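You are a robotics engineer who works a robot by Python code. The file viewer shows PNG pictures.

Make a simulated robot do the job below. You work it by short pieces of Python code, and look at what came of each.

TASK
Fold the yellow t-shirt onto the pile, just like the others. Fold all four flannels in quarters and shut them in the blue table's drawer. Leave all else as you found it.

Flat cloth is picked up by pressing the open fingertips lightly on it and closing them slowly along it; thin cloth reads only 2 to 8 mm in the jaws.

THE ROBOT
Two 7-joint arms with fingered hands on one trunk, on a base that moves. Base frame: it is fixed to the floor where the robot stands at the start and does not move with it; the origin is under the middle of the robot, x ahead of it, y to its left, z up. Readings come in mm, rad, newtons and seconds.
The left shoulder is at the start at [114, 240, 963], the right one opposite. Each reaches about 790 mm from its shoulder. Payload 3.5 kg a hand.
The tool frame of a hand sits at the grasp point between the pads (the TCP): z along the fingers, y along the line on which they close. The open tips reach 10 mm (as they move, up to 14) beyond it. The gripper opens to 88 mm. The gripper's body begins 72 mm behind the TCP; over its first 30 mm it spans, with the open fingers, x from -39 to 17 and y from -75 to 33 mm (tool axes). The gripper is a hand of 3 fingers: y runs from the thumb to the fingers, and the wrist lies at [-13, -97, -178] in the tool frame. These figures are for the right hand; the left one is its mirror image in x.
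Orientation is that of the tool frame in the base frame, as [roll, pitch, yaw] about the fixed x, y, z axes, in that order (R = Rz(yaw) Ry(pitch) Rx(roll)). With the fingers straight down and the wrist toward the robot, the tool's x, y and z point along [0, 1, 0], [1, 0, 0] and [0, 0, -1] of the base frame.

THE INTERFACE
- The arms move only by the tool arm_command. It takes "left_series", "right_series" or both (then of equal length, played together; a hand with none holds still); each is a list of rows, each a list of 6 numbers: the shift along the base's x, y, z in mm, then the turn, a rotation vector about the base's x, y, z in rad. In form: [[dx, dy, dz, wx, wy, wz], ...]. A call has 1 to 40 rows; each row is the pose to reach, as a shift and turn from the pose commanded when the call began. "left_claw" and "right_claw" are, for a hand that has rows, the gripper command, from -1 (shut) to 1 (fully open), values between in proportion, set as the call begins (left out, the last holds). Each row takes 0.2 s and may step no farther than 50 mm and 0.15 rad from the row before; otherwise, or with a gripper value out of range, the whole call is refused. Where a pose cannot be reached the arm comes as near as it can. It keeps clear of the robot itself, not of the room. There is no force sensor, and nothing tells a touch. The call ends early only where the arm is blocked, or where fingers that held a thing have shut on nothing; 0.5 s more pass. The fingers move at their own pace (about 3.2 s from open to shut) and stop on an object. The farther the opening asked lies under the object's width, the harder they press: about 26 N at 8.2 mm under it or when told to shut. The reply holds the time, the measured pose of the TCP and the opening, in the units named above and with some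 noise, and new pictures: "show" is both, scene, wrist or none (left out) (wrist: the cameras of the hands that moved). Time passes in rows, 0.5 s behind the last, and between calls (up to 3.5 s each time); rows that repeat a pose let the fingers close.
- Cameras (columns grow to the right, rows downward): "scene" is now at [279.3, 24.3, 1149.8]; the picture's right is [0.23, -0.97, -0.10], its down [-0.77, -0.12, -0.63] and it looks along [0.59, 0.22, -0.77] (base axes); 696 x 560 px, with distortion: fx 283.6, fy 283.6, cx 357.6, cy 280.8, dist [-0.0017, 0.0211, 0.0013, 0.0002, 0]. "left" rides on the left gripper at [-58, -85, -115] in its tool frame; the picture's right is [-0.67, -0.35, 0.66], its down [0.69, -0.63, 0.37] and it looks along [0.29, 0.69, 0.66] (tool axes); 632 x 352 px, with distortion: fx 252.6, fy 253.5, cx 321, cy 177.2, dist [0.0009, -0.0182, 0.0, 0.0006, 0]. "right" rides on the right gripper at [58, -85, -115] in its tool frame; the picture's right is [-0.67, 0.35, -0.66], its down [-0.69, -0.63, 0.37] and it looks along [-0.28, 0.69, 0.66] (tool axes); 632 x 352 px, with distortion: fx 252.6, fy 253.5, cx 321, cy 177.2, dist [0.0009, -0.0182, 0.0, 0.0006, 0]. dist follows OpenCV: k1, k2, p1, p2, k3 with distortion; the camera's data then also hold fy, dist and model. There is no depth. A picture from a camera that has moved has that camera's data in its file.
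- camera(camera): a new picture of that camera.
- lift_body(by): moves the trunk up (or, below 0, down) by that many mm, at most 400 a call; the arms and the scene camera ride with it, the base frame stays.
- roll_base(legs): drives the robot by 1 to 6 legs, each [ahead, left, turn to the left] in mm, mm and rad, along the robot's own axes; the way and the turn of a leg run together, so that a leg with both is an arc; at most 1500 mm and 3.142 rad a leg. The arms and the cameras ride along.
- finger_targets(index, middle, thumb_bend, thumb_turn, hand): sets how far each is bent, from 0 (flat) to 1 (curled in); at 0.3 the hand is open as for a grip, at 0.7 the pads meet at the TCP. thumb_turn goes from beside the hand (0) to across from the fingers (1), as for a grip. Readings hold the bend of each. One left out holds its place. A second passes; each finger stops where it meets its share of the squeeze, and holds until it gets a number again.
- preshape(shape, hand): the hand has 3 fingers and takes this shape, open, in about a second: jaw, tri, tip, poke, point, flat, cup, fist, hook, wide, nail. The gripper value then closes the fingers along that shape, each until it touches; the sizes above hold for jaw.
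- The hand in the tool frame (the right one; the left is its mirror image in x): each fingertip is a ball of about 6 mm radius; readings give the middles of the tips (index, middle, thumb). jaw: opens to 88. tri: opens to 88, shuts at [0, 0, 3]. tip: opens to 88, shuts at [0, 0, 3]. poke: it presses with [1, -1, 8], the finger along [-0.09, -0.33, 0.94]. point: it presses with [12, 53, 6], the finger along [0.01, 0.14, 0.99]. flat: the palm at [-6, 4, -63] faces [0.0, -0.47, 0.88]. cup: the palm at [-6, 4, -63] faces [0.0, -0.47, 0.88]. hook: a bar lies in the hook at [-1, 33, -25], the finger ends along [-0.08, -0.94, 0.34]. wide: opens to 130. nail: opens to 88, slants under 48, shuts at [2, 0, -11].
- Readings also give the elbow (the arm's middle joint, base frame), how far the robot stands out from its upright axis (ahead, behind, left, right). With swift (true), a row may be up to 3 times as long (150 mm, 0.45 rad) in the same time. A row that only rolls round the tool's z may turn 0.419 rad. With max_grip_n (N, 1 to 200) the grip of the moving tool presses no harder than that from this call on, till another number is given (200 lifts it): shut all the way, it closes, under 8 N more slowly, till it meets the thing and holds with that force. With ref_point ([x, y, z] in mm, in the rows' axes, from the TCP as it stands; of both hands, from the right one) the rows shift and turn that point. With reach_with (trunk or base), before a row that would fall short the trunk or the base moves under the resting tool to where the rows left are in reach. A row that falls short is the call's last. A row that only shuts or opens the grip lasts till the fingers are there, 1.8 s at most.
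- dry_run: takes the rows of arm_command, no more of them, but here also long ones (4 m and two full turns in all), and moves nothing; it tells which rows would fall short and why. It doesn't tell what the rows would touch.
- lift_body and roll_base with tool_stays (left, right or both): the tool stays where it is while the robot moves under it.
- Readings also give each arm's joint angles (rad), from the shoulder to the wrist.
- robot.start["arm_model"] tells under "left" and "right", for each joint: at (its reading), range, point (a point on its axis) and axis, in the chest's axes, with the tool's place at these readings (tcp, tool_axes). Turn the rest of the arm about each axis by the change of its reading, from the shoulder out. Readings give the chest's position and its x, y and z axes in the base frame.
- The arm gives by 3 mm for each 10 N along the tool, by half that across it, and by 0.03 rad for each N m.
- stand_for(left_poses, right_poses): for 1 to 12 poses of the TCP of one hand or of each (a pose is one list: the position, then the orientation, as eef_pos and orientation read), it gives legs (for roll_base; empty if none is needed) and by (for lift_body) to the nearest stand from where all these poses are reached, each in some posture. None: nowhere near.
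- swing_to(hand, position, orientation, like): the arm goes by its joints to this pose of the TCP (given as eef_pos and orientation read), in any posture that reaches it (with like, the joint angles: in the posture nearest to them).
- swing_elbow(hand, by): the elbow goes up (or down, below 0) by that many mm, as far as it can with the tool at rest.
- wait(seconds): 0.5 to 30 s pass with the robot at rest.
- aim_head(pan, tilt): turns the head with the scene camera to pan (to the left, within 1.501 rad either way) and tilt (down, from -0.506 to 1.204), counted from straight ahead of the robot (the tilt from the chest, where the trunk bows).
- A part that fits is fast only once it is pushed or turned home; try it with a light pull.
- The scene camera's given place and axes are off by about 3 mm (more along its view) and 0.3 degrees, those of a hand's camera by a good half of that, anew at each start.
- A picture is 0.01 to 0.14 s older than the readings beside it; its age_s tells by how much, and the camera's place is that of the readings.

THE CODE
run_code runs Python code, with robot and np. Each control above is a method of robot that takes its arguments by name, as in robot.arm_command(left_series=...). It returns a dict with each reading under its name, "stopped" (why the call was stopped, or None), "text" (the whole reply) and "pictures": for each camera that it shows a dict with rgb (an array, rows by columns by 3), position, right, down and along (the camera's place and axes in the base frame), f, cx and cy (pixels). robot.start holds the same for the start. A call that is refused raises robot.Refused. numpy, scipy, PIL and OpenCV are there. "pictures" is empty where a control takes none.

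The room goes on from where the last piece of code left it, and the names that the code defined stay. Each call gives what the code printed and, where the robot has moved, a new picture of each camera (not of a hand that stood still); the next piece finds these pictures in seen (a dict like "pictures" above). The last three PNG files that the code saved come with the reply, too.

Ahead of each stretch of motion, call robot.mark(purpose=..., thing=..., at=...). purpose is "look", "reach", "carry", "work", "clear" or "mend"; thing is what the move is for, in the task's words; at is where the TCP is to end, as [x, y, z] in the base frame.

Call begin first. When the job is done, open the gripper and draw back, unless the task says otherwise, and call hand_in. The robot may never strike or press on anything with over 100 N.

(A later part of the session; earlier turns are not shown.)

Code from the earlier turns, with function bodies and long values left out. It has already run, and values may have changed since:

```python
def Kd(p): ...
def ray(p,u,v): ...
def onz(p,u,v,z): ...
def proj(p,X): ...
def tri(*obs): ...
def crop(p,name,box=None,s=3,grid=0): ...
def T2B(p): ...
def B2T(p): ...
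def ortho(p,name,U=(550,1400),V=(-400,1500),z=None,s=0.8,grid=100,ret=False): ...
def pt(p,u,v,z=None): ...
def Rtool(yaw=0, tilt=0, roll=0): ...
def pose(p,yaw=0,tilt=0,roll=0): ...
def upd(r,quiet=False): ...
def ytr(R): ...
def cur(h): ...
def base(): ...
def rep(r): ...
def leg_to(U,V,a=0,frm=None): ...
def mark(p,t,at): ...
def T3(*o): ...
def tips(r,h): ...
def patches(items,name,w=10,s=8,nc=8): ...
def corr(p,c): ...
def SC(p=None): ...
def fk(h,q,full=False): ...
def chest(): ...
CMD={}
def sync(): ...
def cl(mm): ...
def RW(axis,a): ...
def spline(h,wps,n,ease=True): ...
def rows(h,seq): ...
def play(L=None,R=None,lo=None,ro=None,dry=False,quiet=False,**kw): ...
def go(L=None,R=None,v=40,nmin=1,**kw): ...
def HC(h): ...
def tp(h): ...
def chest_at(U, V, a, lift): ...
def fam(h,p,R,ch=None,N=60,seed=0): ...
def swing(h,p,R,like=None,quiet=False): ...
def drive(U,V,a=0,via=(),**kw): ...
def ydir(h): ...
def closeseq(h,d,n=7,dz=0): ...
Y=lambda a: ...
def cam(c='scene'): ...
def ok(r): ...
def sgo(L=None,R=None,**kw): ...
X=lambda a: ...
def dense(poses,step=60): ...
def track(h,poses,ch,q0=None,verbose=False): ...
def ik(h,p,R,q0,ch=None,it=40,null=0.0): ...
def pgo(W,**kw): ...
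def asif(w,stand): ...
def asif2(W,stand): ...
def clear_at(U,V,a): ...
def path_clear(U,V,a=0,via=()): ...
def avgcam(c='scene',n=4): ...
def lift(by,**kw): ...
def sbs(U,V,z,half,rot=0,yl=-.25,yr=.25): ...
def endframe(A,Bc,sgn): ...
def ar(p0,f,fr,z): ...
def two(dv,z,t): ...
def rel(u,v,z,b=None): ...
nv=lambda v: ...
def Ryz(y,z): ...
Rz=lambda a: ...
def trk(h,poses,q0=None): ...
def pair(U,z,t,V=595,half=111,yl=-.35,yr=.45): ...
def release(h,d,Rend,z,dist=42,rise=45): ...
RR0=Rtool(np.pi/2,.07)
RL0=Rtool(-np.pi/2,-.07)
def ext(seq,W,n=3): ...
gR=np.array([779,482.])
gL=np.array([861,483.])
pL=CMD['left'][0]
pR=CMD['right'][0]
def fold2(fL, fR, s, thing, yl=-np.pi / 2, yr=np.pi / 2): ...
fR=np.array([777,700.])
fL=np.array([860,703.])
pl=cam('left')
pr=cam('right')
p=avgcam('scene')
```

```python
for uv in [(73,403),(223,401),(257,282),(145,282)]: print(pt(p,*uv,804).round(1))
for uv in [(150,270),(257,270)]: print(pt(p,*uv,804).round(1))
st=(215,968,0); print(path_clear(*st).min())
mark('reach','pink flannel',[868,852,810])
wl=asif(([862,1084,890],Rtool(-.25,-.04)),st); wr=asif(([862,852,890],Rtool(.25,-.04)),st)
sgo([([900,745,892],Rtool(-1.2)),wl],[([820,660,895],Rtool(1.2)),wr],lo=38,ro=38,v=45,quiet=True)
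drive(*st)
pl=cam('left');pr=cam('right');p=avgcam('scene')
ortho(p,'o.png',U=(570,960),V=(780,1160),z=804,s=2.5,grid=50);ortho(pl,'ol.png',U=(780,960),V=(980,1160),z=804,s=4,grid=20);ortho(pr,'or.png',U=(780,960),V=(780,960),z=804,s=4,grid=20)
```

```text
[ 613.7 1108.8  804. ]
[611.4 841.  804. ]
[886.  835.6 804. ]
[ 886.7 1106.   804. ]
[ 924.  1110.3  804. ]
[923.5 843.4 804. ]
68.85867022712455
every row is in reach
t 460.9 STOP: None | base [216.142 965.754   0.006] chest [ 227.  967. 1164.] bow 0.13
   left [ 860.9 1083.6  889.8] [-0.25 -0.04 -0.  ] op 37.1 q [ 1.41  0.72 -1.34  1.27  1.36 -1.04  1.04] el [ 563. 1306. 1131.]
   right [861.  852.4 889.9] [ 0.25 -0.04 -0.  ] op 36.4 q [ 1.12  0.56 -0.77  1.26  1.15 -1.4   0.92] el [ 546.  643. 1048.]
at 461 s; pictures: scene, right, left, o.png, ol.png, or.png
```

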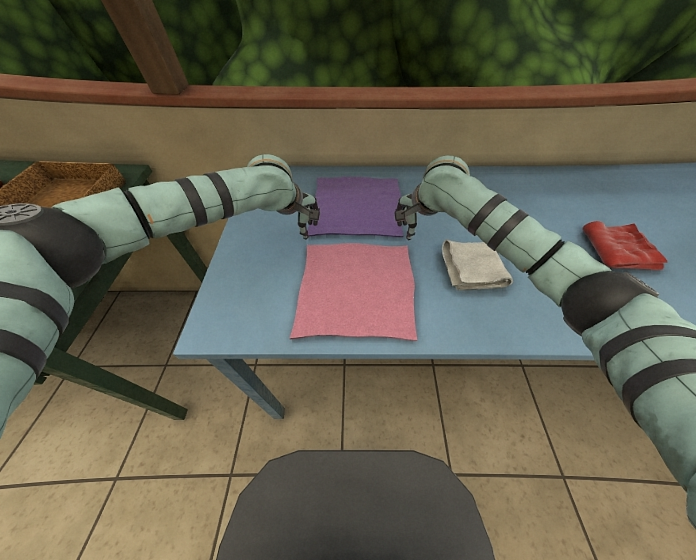

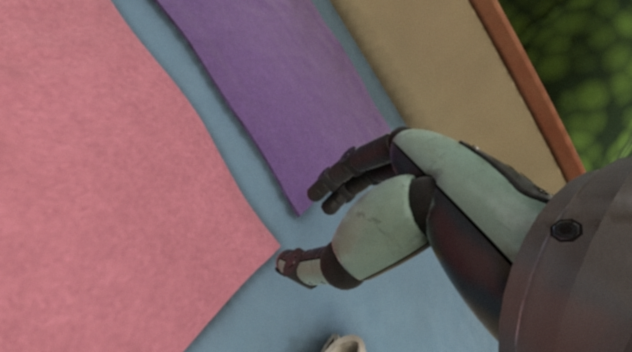

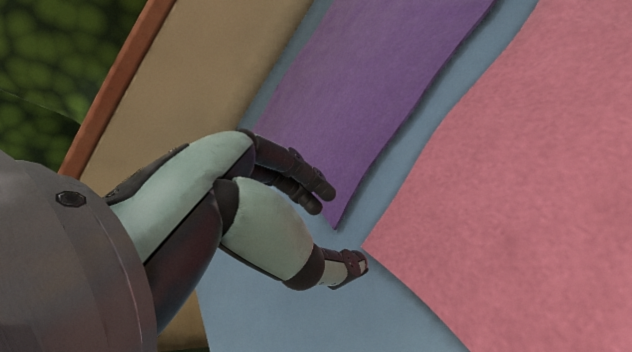

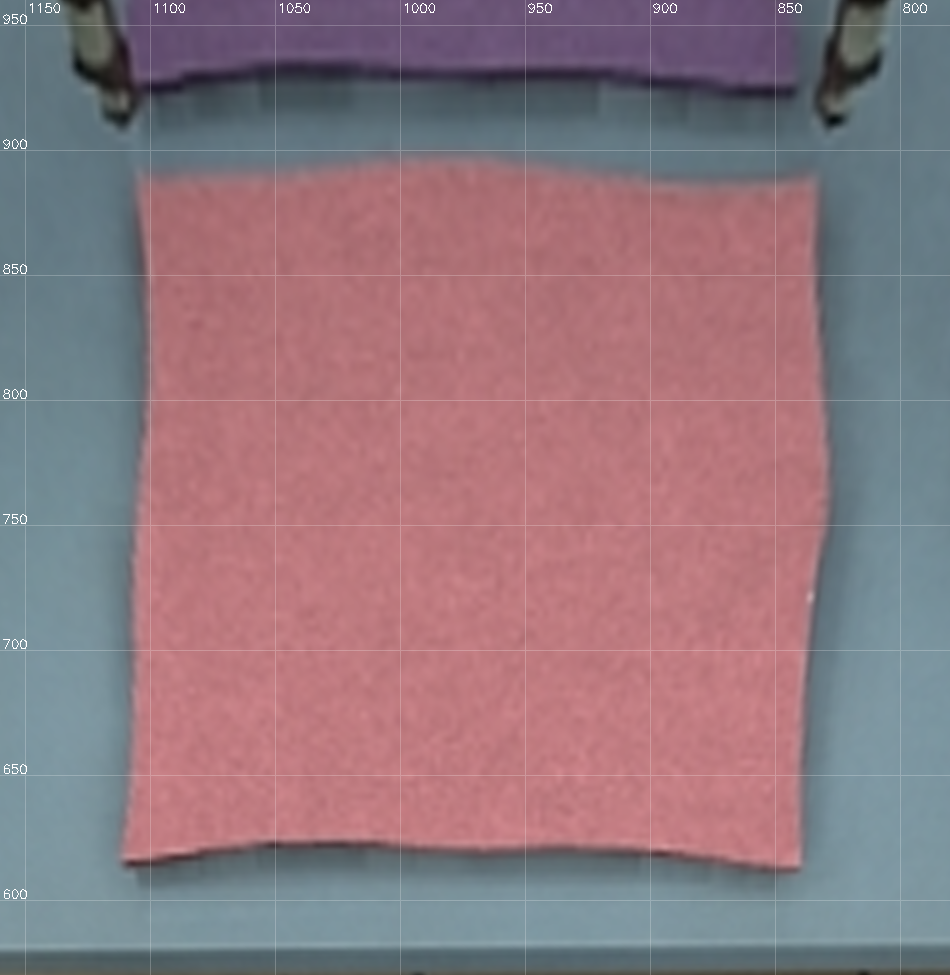

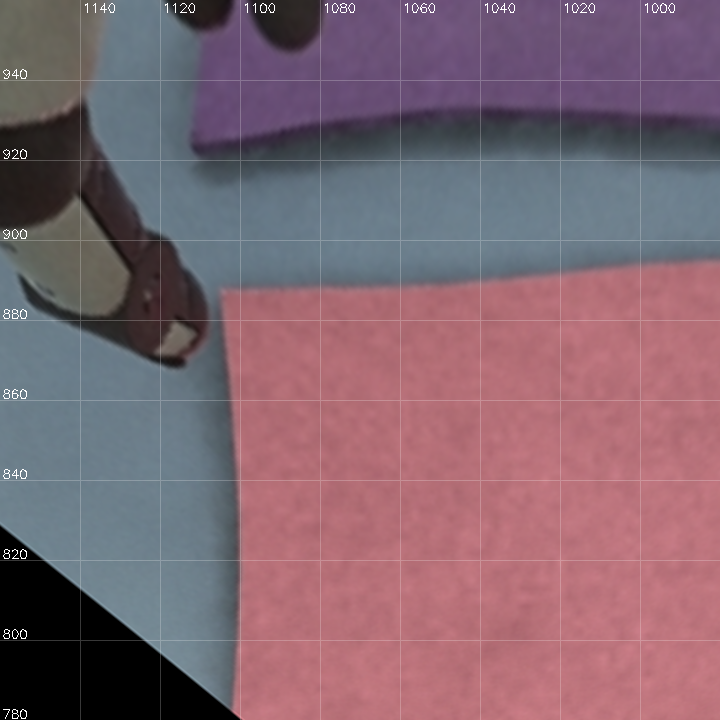

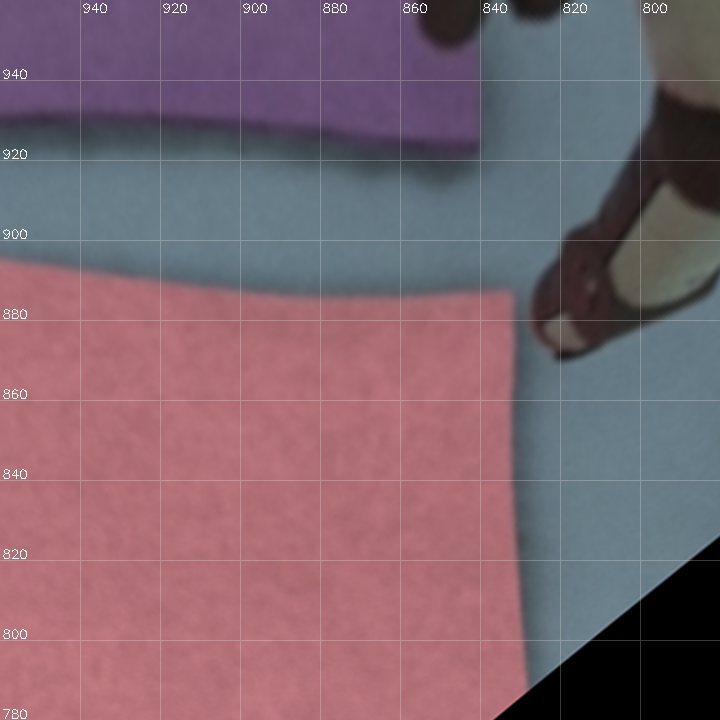

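```python
gL=np.array([871,1085.]);gR=np.array([870,851.]); RL0=Rtool(-.1,-.05);RR0=Rtool(.1,-.05)
fL=np.array([640,1091.]);fR=np.array([638,858.])
sgo([([*gL,850],RL0),([*gL,824],RL0)],[([*gR,850],RR0),([*gR,824],RR0)],v=30,quiet=True)
go([([*gL,809.3],RL0)],[([*gR,809.5],RR0)],v=8,quiet=True); print(tp('left'),tp('right'))
play(closeseq('left',-14,8),closeseq('right',-14,8),lo=0,ro=0,max_grip_n=12,quiet=True)
mark('work','pink flannel',[*fR,825])
pL=CMD['left'][0];pR=CMD['right'][0]
go([(pL+[-2,0,10],RL0),(pL+[-16,0,45],Rtool(-.1,.03))],[(pR+[-2,0,10],RR0),(pR+[-16,0,45],Rtool(.1,.03))],v=15)
pl=cam('left');pr=cam('right');p=avgcam('scene')
ortho(p,'o.png',U=(570,960),V=(780,1160),z=804,s=2.5,grid=50)
```

```text
every row is in reach
[[ 894.8 1076.8  807.2]
 [ 896.3 1091.2  807.3]
 [ 844.9 1086.6  810.2]] [[894.4 857.  807.6]
 [895.3 843.3 807.6]
 [844.4 847.3 810.8]]
t 466.3 STOP: None | base [216.206 965.628   0.005] chest [ 227.  966. 1163.] bow 0.13
   left [ 841.3 1085.1  854.7] [-0.1   0.03 -0.  ] op 0.0 q [ 1.34  0.74 -1.39  1.41  1.08 -1.09  1.45] el [ 556. 1316. 1111.]
   right [840.1 848.5 854.6] [ 0.1   0.03 -0.  ] op 0.0 q [ 1.    0.56 -0.78  1.41  0.92 -1.4   1.19] el [ 525.  633. 1014.]
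   err {'left': array([ 0.2, -1.3,  0.4]), 'right': array([ 0. , -1.1,  0.1])}
at 466 s; pictures: scene, right, left, o.png
```

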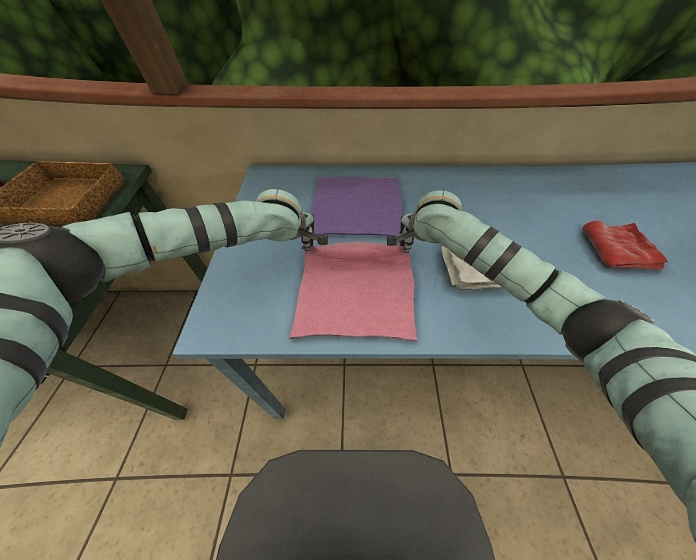

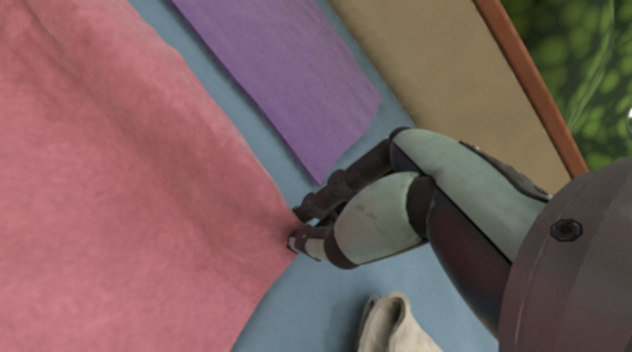

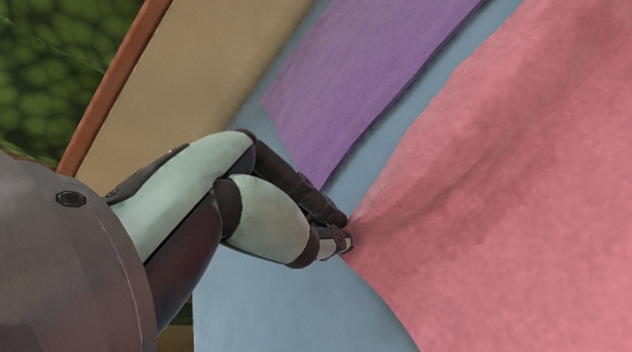

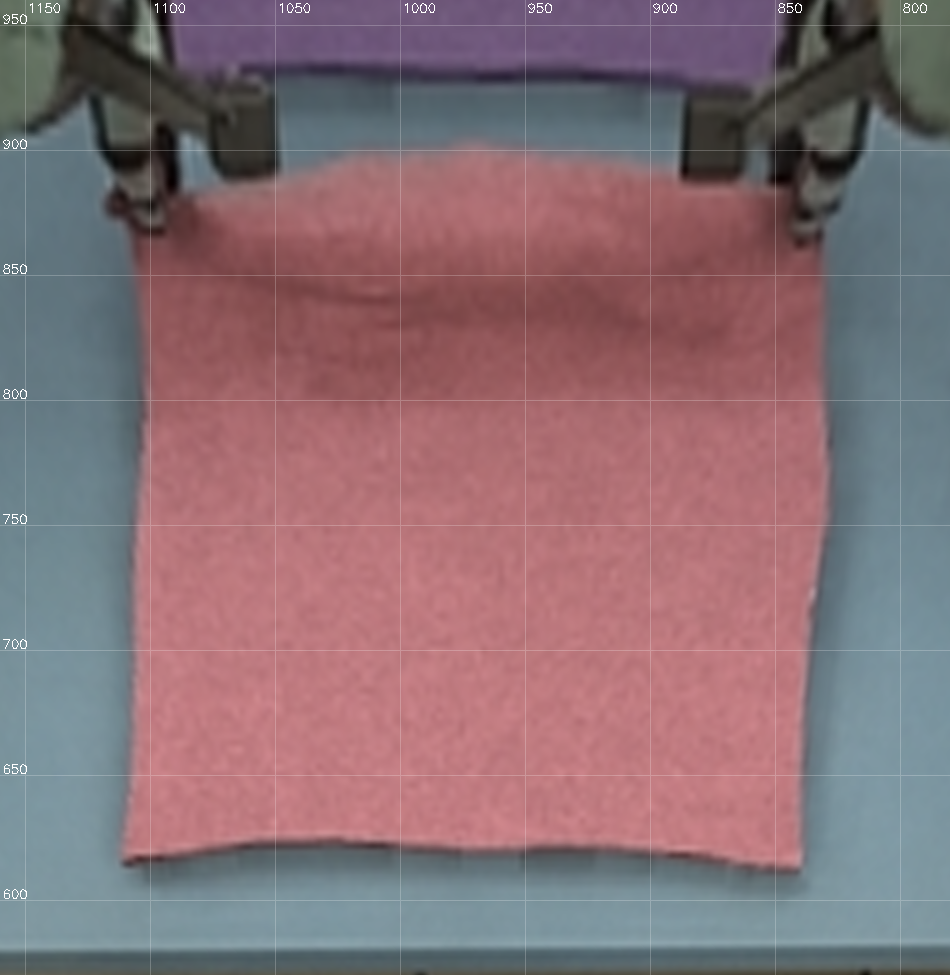

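```python
fL=np.array([644,1093.]);fR=np.array([642,855.])
pL=CMD['left'][0];pR=CMD['right'][0]
W=[]
for fr,z,t in[(.2,887,.15),(.45,902,.3),(.7,888,.42),(.92,850,.5),(1,826,.5)]:
    W.append(((ar(pL,fL,fr,z),Y(-t)@Rtool(-.1-.1*fr)),(ar(pR,fR,fr,z),Y(-t)@Rtool(.1+.1*fr))))
We=W+[(([fL[0]-52,fL[1]+5,870],Rtool(-.3)),([fR[0]-52,fR[1]-5,870],Rtool(.3)))]
assert ok(go([w[0] for w in We],[w[1] for w in We],dry=True))
pgo(W,v=24)
pl=cam('left');pr=cam('right');p=avgcam('scene')
ortho(p,'o.png',U=(570,860),V=(780,1160),z=807,s=3,grid=50)
```

```text
every row is in reach
every row is in reach
t 469.7 STOP: None | base [216.206 965.628   0.005] chest [ 225.  966. 1164.] bow 0.12
   left [ 643.8 1091.6  826.5] [-0.23  0.49  0.1 ] op 0.0 q [ 0.89  0.92 -1.53  2.23  0.12 -1.66  2.15] el [ 467. 1397. 1029.]
   right [642.4 853.8 825.6] [ 0.22  0.49 -0.1 ] op 0.0 q [ 0.45  0.75 -1.05  2.21 -0.02 -1.48  1.65] el [382. 550. 941.]
   err {'left': array([-0.2, -1.4,  0.5]), 'right': array([ 0.4, -1.2, -0.4])}
at 470 s; pictures: scene, right, left, o.png
```

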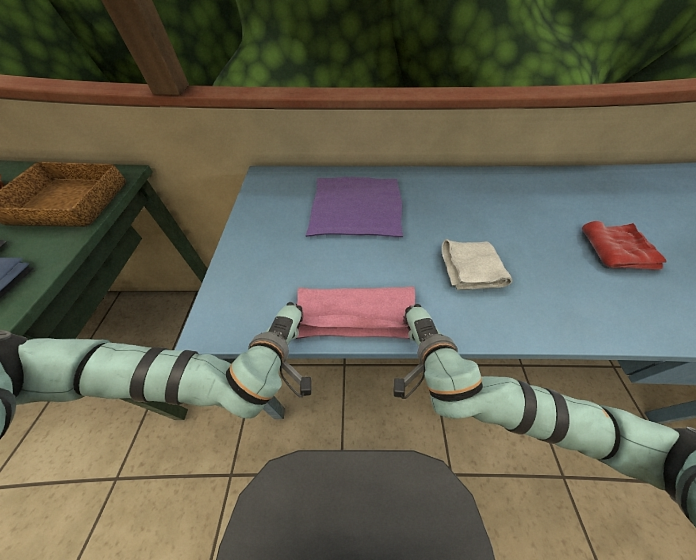

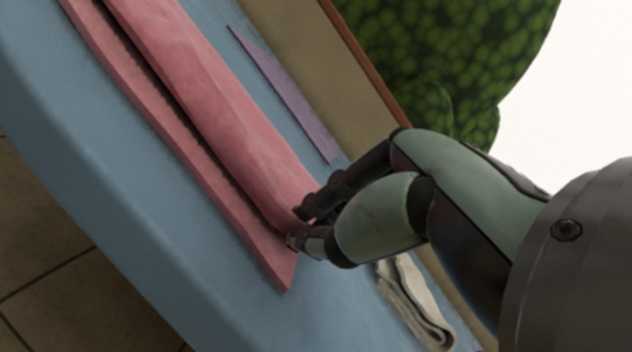

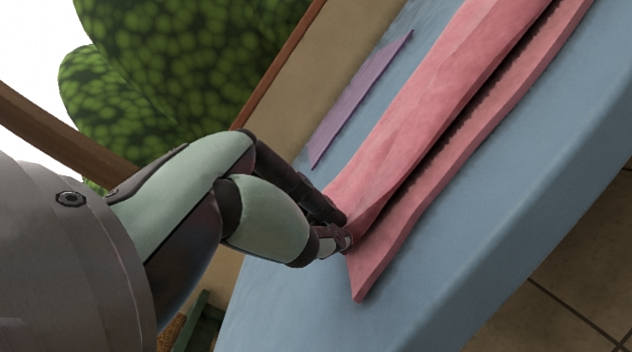

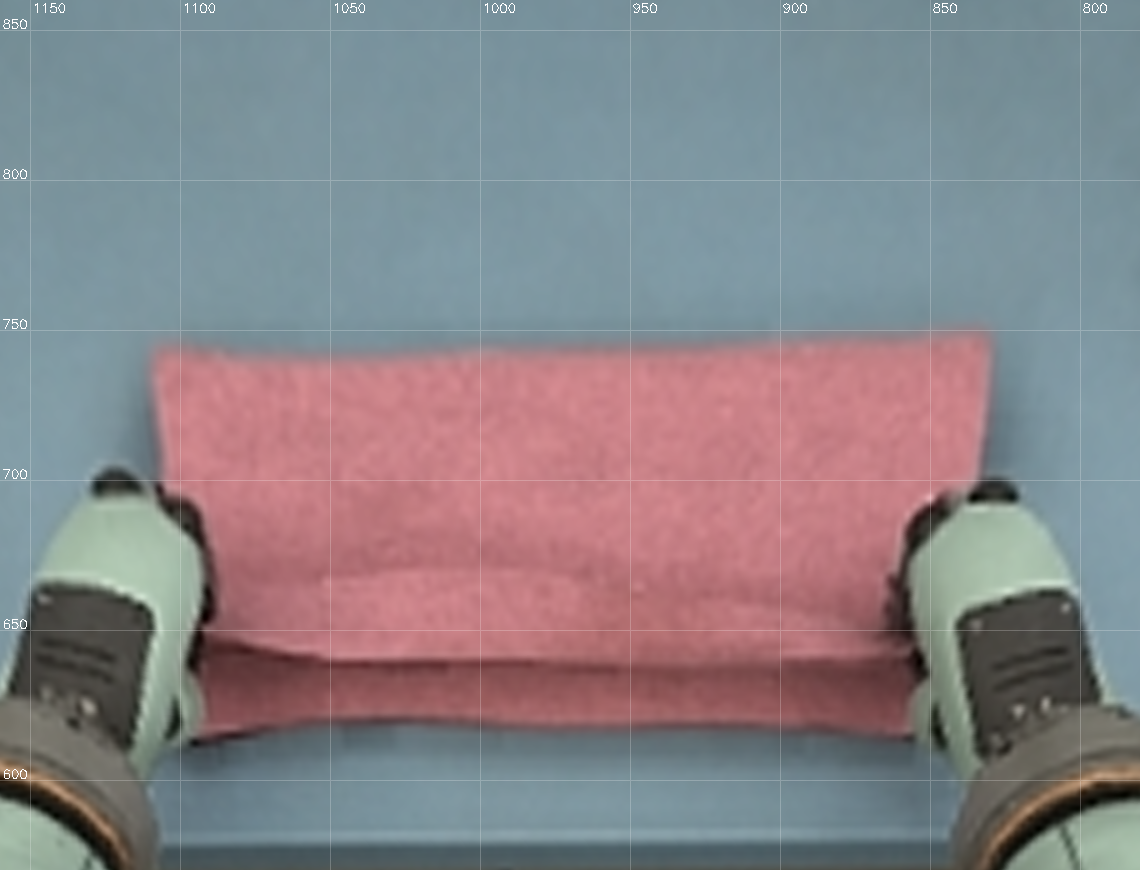

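```python
mark('clear','pink flannel',[fR[0]-52,fR[1],871])
play(release('left',(-1,0),Rtool(-.3),825),release('right',(-1,0),Rtool(.3),825),lo=28,ro=28,max_grip_n=15)
p=avgcam('scene');ortho(p,'o.png',U=(570,860),V=(780,1160),z=807,s=3,grid=50)
```

```text
t 472.2 STOP: None | base [216.206 965.628   0.005] chest [ 225.  966. 1165.] bow 0.12
   left [ 591.9 1092.4  869.7] [-0.3  0.  -0. ] op 28.4 q [ 1.18  1.08 -1.47  2.43  0.89 -1.51  1.95] el [ 493. 1412. 1119.]
   right [590.4 853.6 870.3] [0.3 0.  0. ] op 28.4 q [ 0.62  0.81 -0.85  2.41  0.98 -1.88  1.61] el [428. 542. 979.]
   err {'left': array([-0.1, -0.6, -0.3]), 'right': array([ 0.4, -1.4,  0.3])}
at 472 s; pictures: scene, right, left, o.png
```

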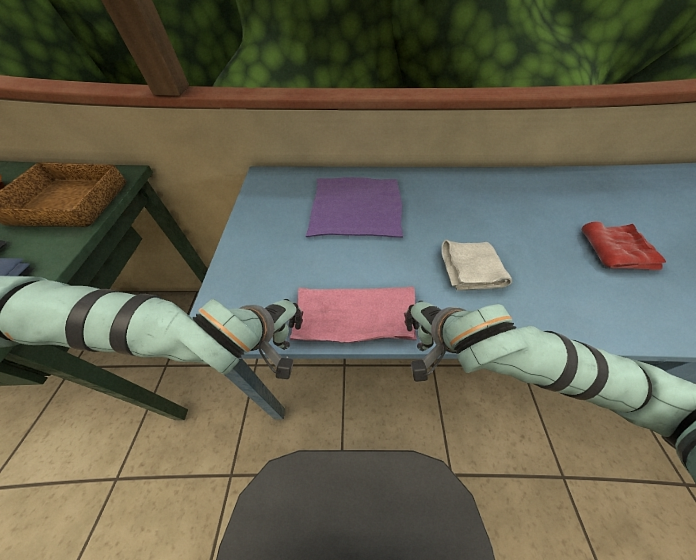

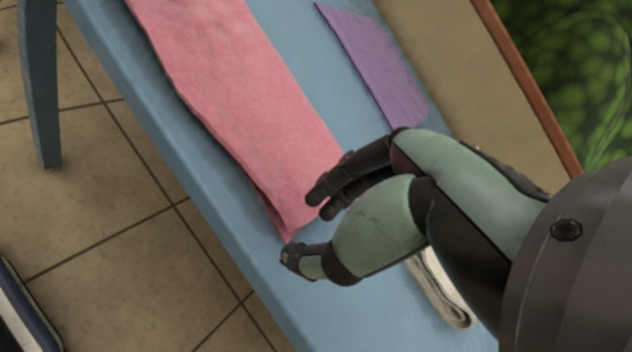

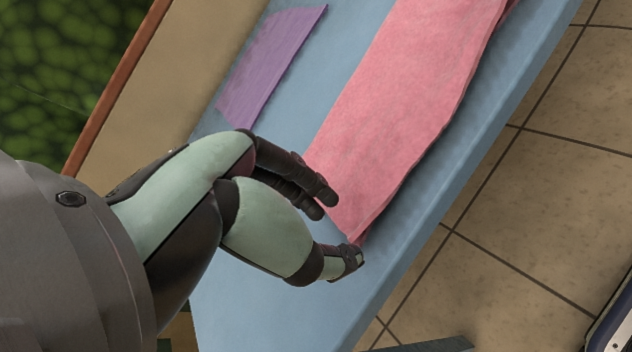

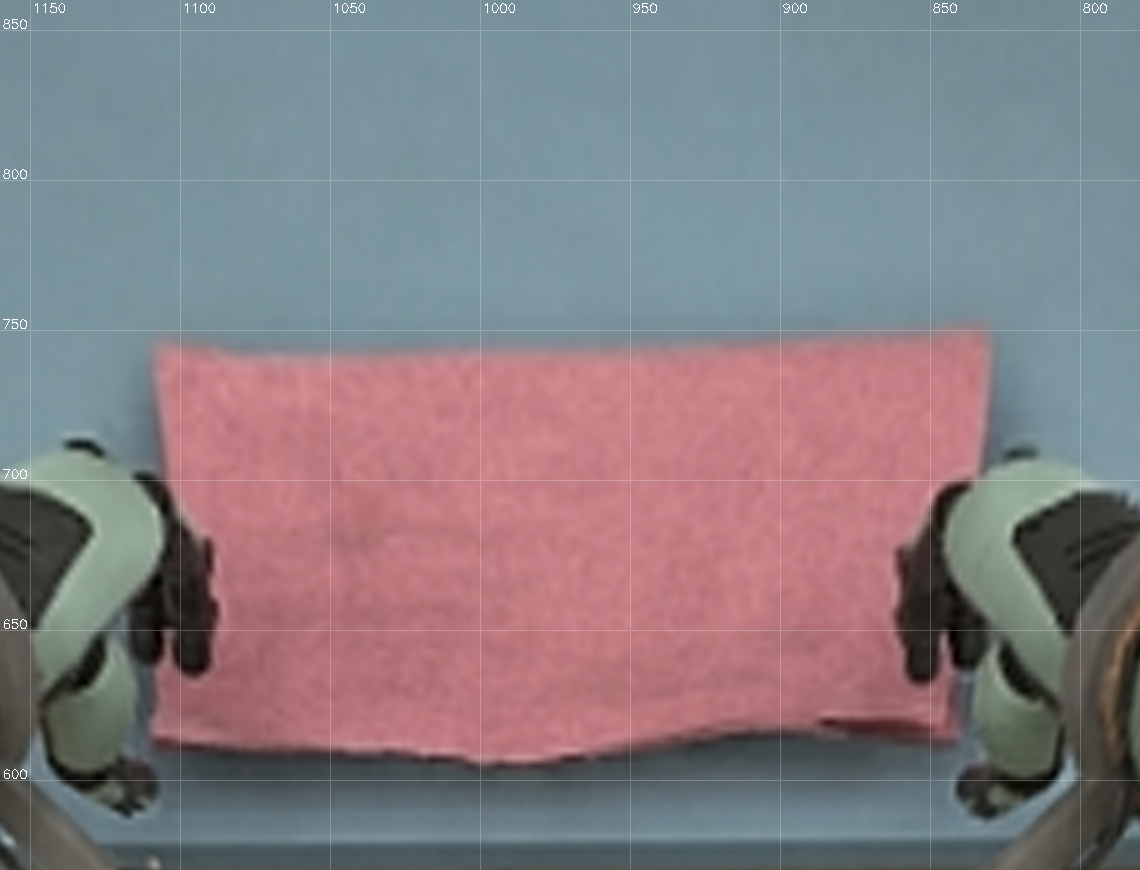

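```python
gL=np.array([640,1090.]);gR=np.array([721,1086.]); fL=np.array([641,869.]); fR=np.array([724,864.])
RL0=Rtool(-np.pi/2,.07); RR0=Rtool(np.pi/2,-.07)
WL=[([615,1100,872],Rtool(-1.15,.05)),([*gL,850],RL0),([*gL,832],RL0)]
WR=[([675,920,888],Rtool(1.05,-.02)),([gR[0],gR[1]-50,875],Rtool(1.5,-.05)),([gR[0],gR[1]-3,850],RR0),([*gR,832],RR0)]
FL=[([*gL,806],RL0),([*(gL+fL)/2,900],Rtool(-np.pi/2,-.2)),([*fL,826],Rtool(-np.pi/2,-.4)),([fL[0],fL[1]-55,840],Rtool(-np.pi/2,0))]
FR=[([*gR,806],RR0),([*(gR+fR)/2,900],Rtool(np.pi/2,.2)),([*fR,826],Rtool(np.pi/2,.4)),([fR[0],fR[1]-55,840],Rtool(np.pi/2,0))]
sl=spline('left',WL,13);sr=spline('right',WR,13)
assert ok(play(ext(sl,FL),ext(sr,FR),dry=True))
mark('reach','pink flannel',[*gL,810])
play(sl,sr,lo=42,ro=42)
pl=cam('left');pr=cam('right');p=cam('scene')
ortho(pl,'ol.png',U=(590,770),V=(1000,1160),z=807,s=4,grid=20);ortho(pr,'or.png',U=(590,770),V=(1000,1160),z=815,s=4,grid=20)
print(tp('left'),tp('right'))
```

```text
every row is in reach
t 475.3 STOP: None | base [216.206 965.628   0.005] chest [ 227.  967. 1165.] bow 0.13
   left [ 639.6 1089.2  831.7] [-1.57  0.07  0.  ] op 40.7 q [ 1.34  1.08 -1.65  1.83  2.22 -0.58 -0.86] el [ 508. 1403. 1149.]
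   right [ 722.1 1085.6  831.2] [ 1.57 -0.07  0.  ] op 40.7 q [ 1.22  0.12 -0.94  0.98  1.66 -1.31 -0.33] el [ 548.  779. 1035.]
   err {'left': array([-0.4, -0.8, -0.3]), 'right': array([ 1.1, -0.4, -0.8])}
[[ 634.9 1062.8  829.8]
 [ 648.1 1061.7  830.7]
 [ 639.7 1115.3  827.3]] [[ 716.6 1112.5  826.8]
 [ 731.2 1112.6  826.1]
 [ 722.4 1058.6  831.5]]
at 475 s; pictures: scene, right, left, ol.png, or.png
```

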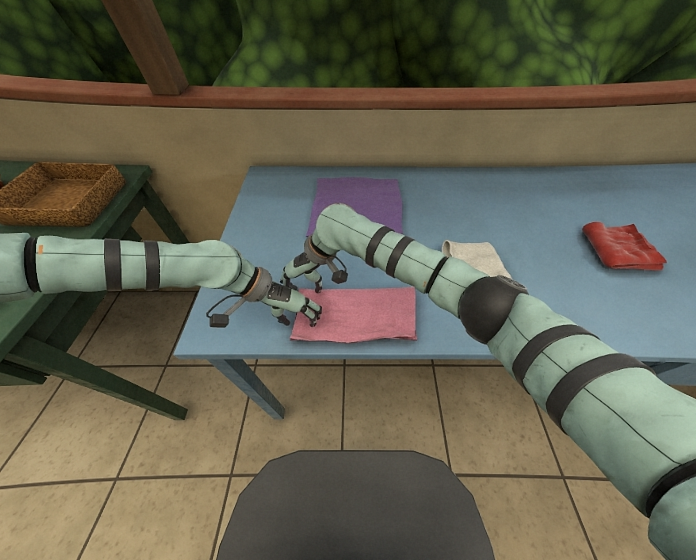

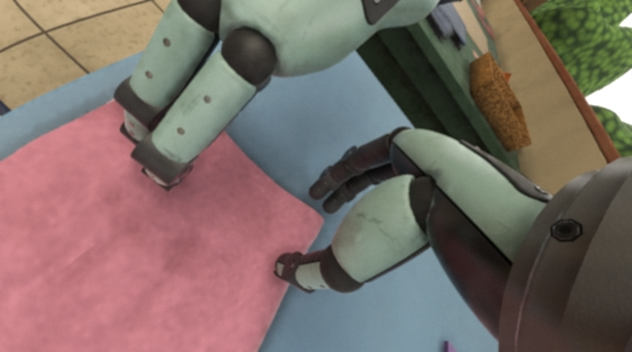

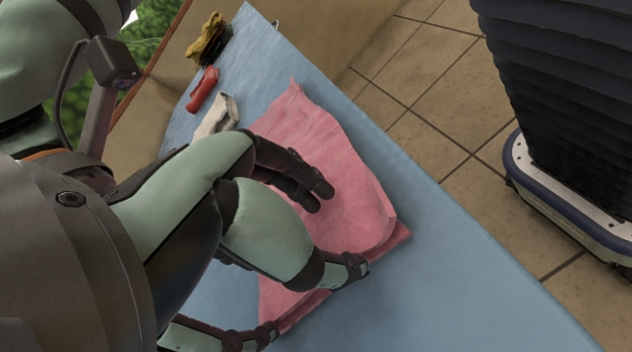

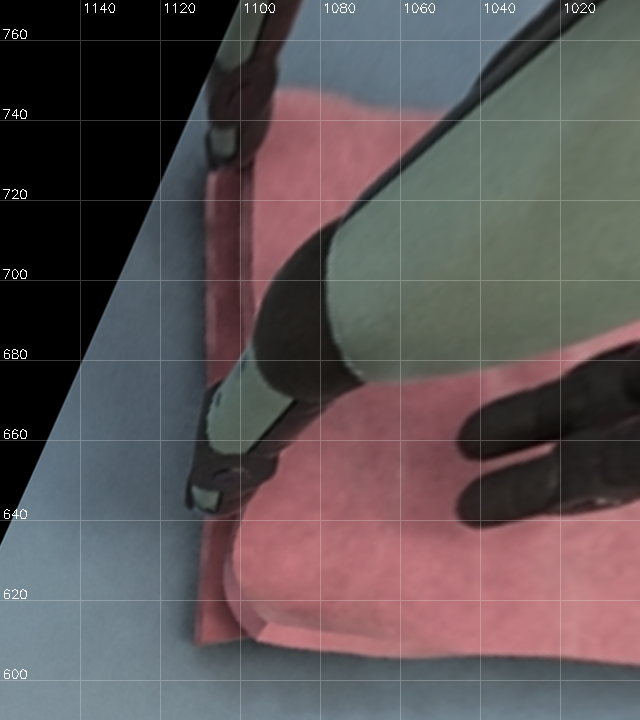

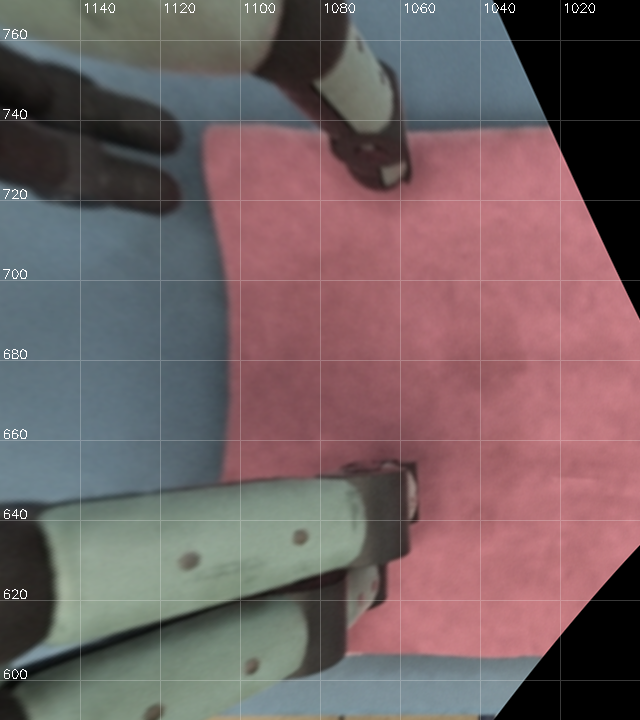

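```python
gL=np.array([637,1091.5]);gR=np.array([720,1090.])
go([([*gL,822],RL0),([*gL,810.2],RL0)],[([*gR,822],RR0),([*gR,810.4],RR0)],v=10,quiet=True)
print(tp('left'),tp('right'))
play(closeseq('left',16,9),closeseq('right',-16,9),lo=0,ro=0,max_grip_n=12,quiet=True)
mark('work','pink flannel',[*fL,834])
pL=CMD['left'][0];pR=CMD['right'][0]
go([(pL+[0,-2,10],RL0),(pL+[0,-18,45],Rtool(-np.pi/2,-.03))],[(pR+[0,-2,10],RR0),(pR+[0,-18,45],Rtool(np.pi/2,.03))],v=15)
pl=cam('left');pr=cam('right');p=avgcam('scene')
crop(pl,'l.png',None,2,50);ortho(p,'o.png',U=(570,860),V=(780,1160),z=807,s=3,grid=50)
```

```text
[[ 631.3 1063.5  811.2]
 [ 647.1 1063.9  812.2]
 [ 637.1 1116.9  808.1]] [[ 715.  1117.   807.8]
 [ 729.9 1116.4  808.1]
 [ 720.5 1062.4  812.1]]
t 480.0 STOP: None | base [216.206 965.628   0.005] chest [ 227.  966. 1165.] bow 0.13
   left [ 637.5 1057.   855.6] [-1.57 -0.03 -0.  ] op 1.4 q [ 1.58  0.99 -1.82  1.88  2.07 -0.54 -0.55] el [ 537. 1366. 1192.]
   right [ 720.6 1054.2  855.4] [1.57 0.03 0.  ] op 0.0 q [ 1.14  0.26 -0.88  1.19  1.71 -1.32 -0.31] el [ 548.  731. 1024.]
   err {'left': array([ 0.5, -0.5,  0.4]), 'right': array([ 0.6, -1.8,  0. ])}
at 480 s; pictures: scene, right, left, l.png, o.png
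```

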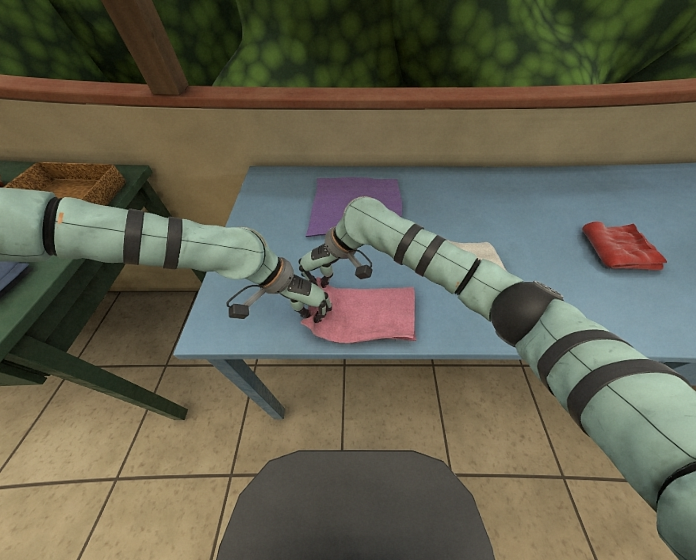

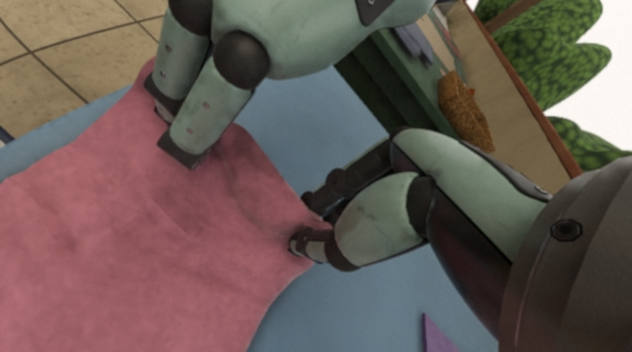

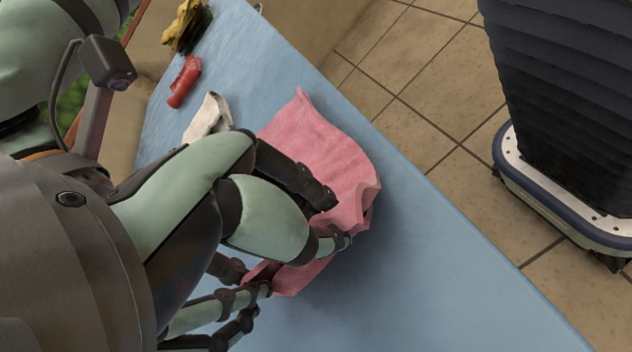

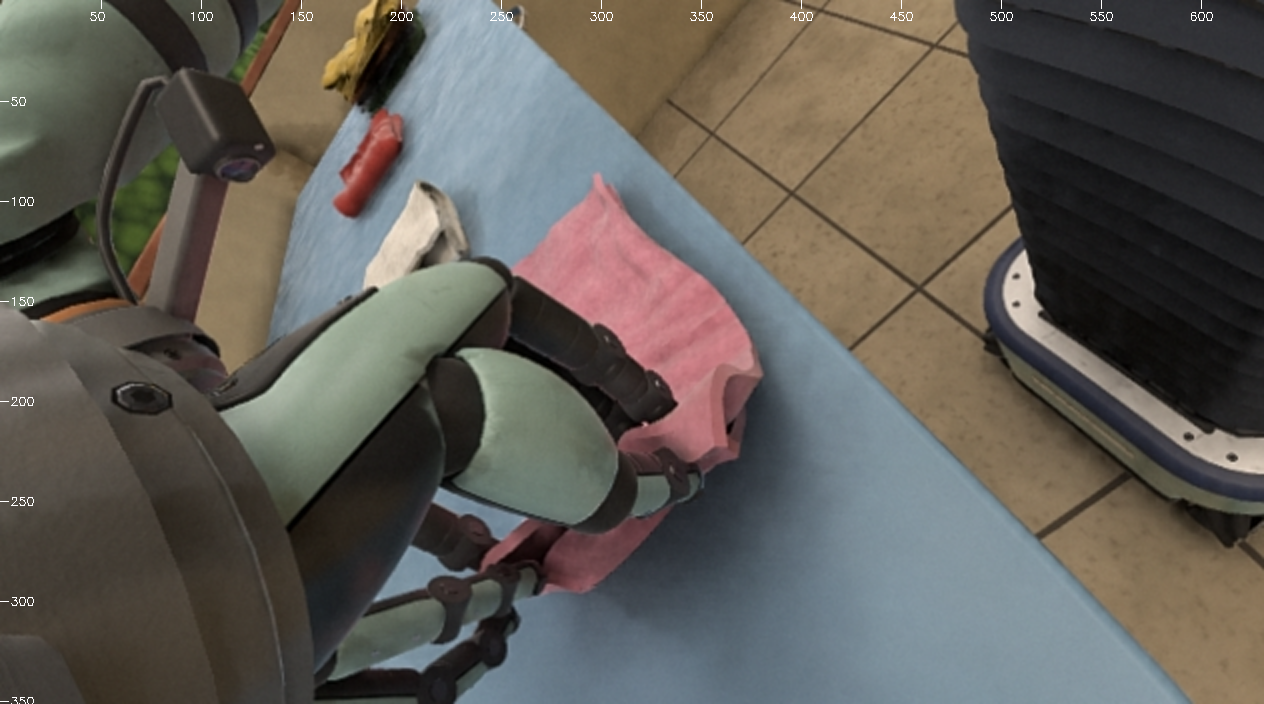

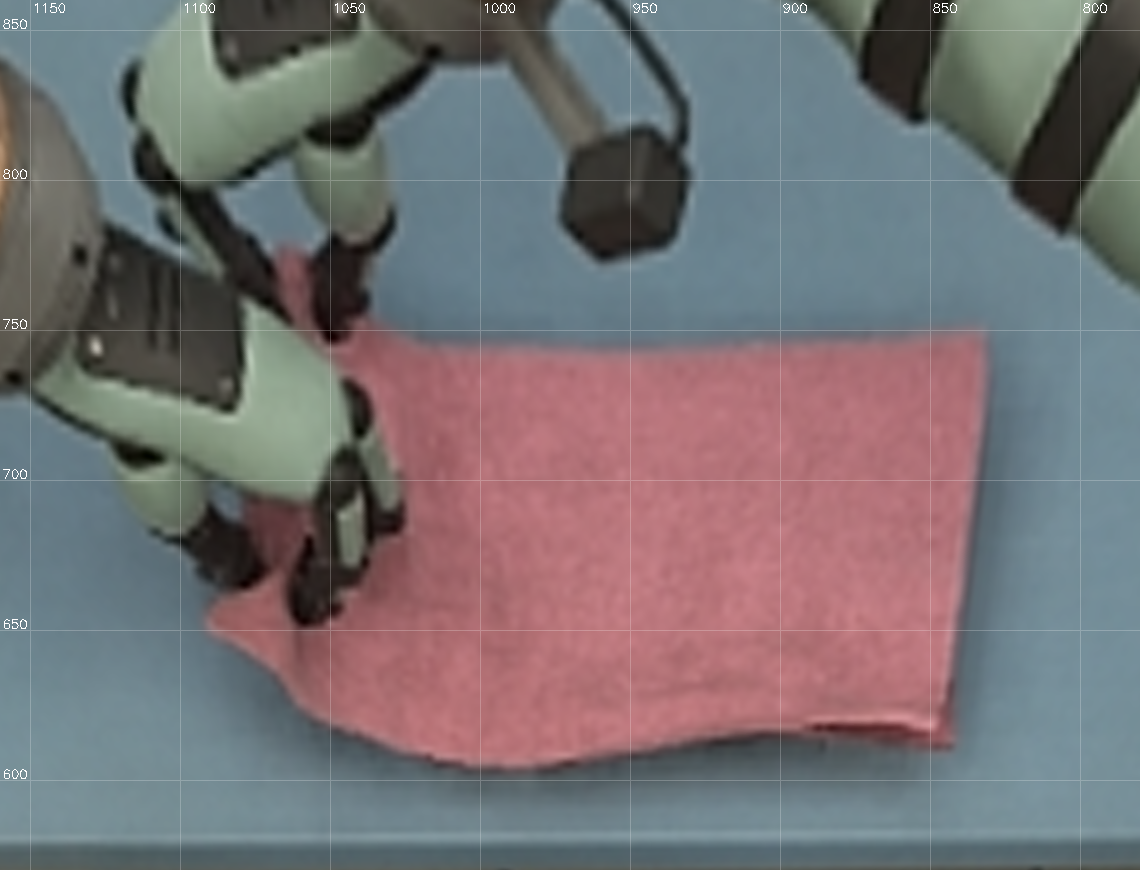

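```python
fL=np.array([638,872.]); fR=np.array([722,867.])
fold2(fL,fR,-1,'pink flannel')
pl=cam('left');pr=cam('right');p=avgcam('scene')
ortho(p,'o.png',U=(570,860),V=(740,1060),z=812,s=3,grid=50)
```

```text
every row is in reach
every row is in reach
t 485.9 STOP: None | base [216.206 965.628   0.005] chest [ 227.  964. 1164.] bow 0.13
   left [638.5 815.9 875.1] [-1.57 -0.   -0.  ] op 26.6 q [ 1.78  0.31 -1.8   1.44  2.07 -0.5  -0.18] el [ 583. 1159. 1191.]
   right [722.3 811.2 874.8] [1.57 0.   0.  ] op 26.6 q [ 0.9   0.81 -0.68  1.52  2.05 -1.54 -0.49] el [ 491.  558. 1033.]
   err {'left': array([ 0.5, -1.1,  0.1]), 'right': array([ 0.3, -0.8, -0.2])}
at 486 s; pictures: scene, right, left, o.png
```

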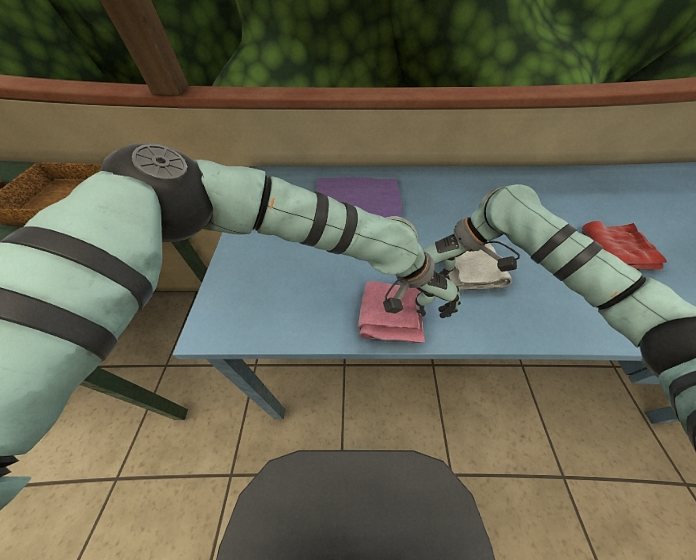

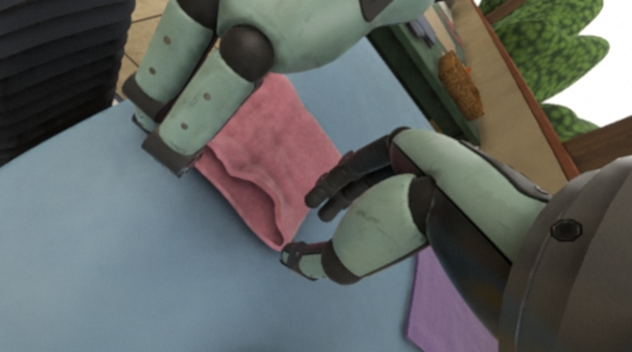

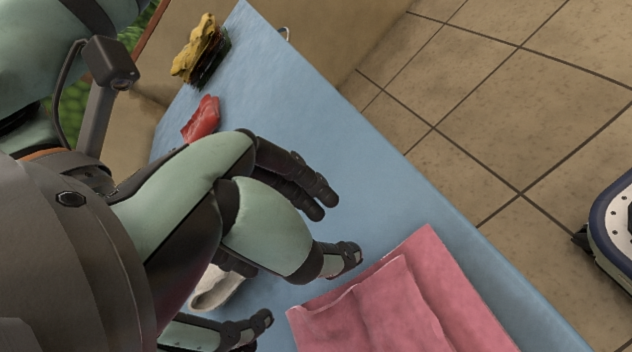

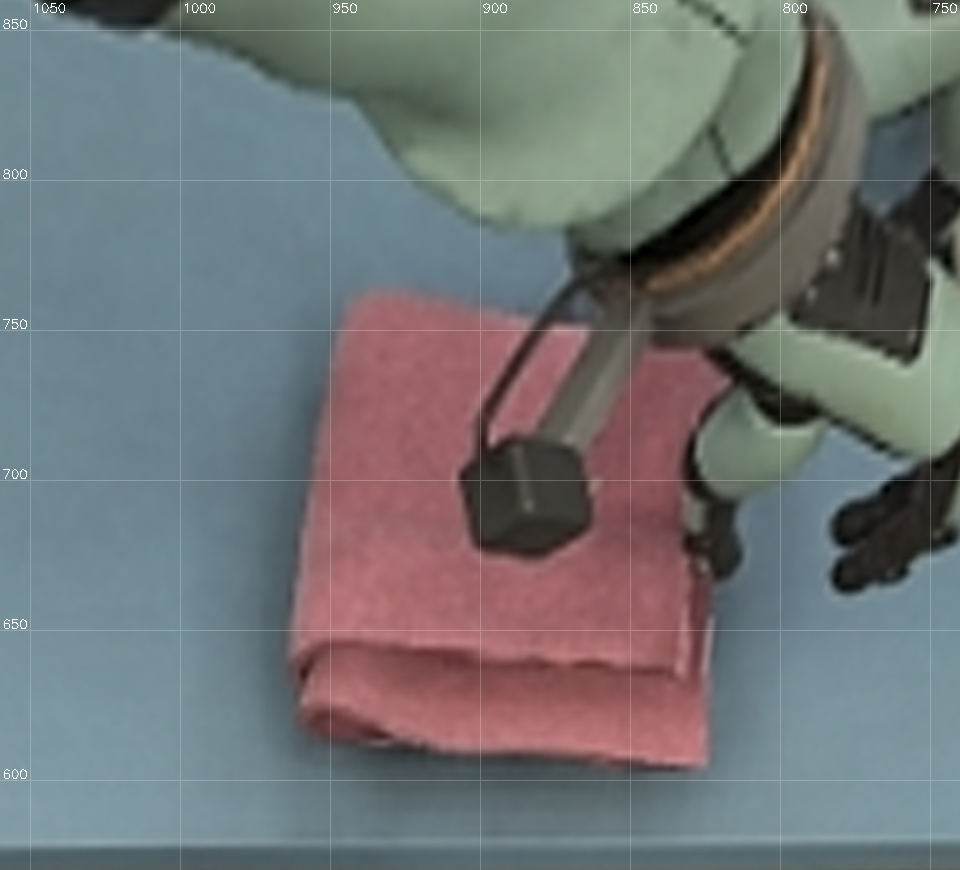

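```python
pl=avgcam('left');pr=avgcam('right');p=avgcam('scene',8)
crop(pl,'l.png',(270,200,550,352),4,10);crop(pr,'r.png',(170,60,370,270),5,10);crop(p,'s.png',(345,270,445,355),11,10)
print(T3((p,419,328),(pl,403,255)),T3((p,424,342),(pl,428,224)))
```

```text
(array([624.5, 837.9, 834.2]), [0.9, 0.9]) (array([601.5, 826.7, 818.4]), [0.2, 0.2])
at 486 s; pictures: l.png, r.png, s.png
```

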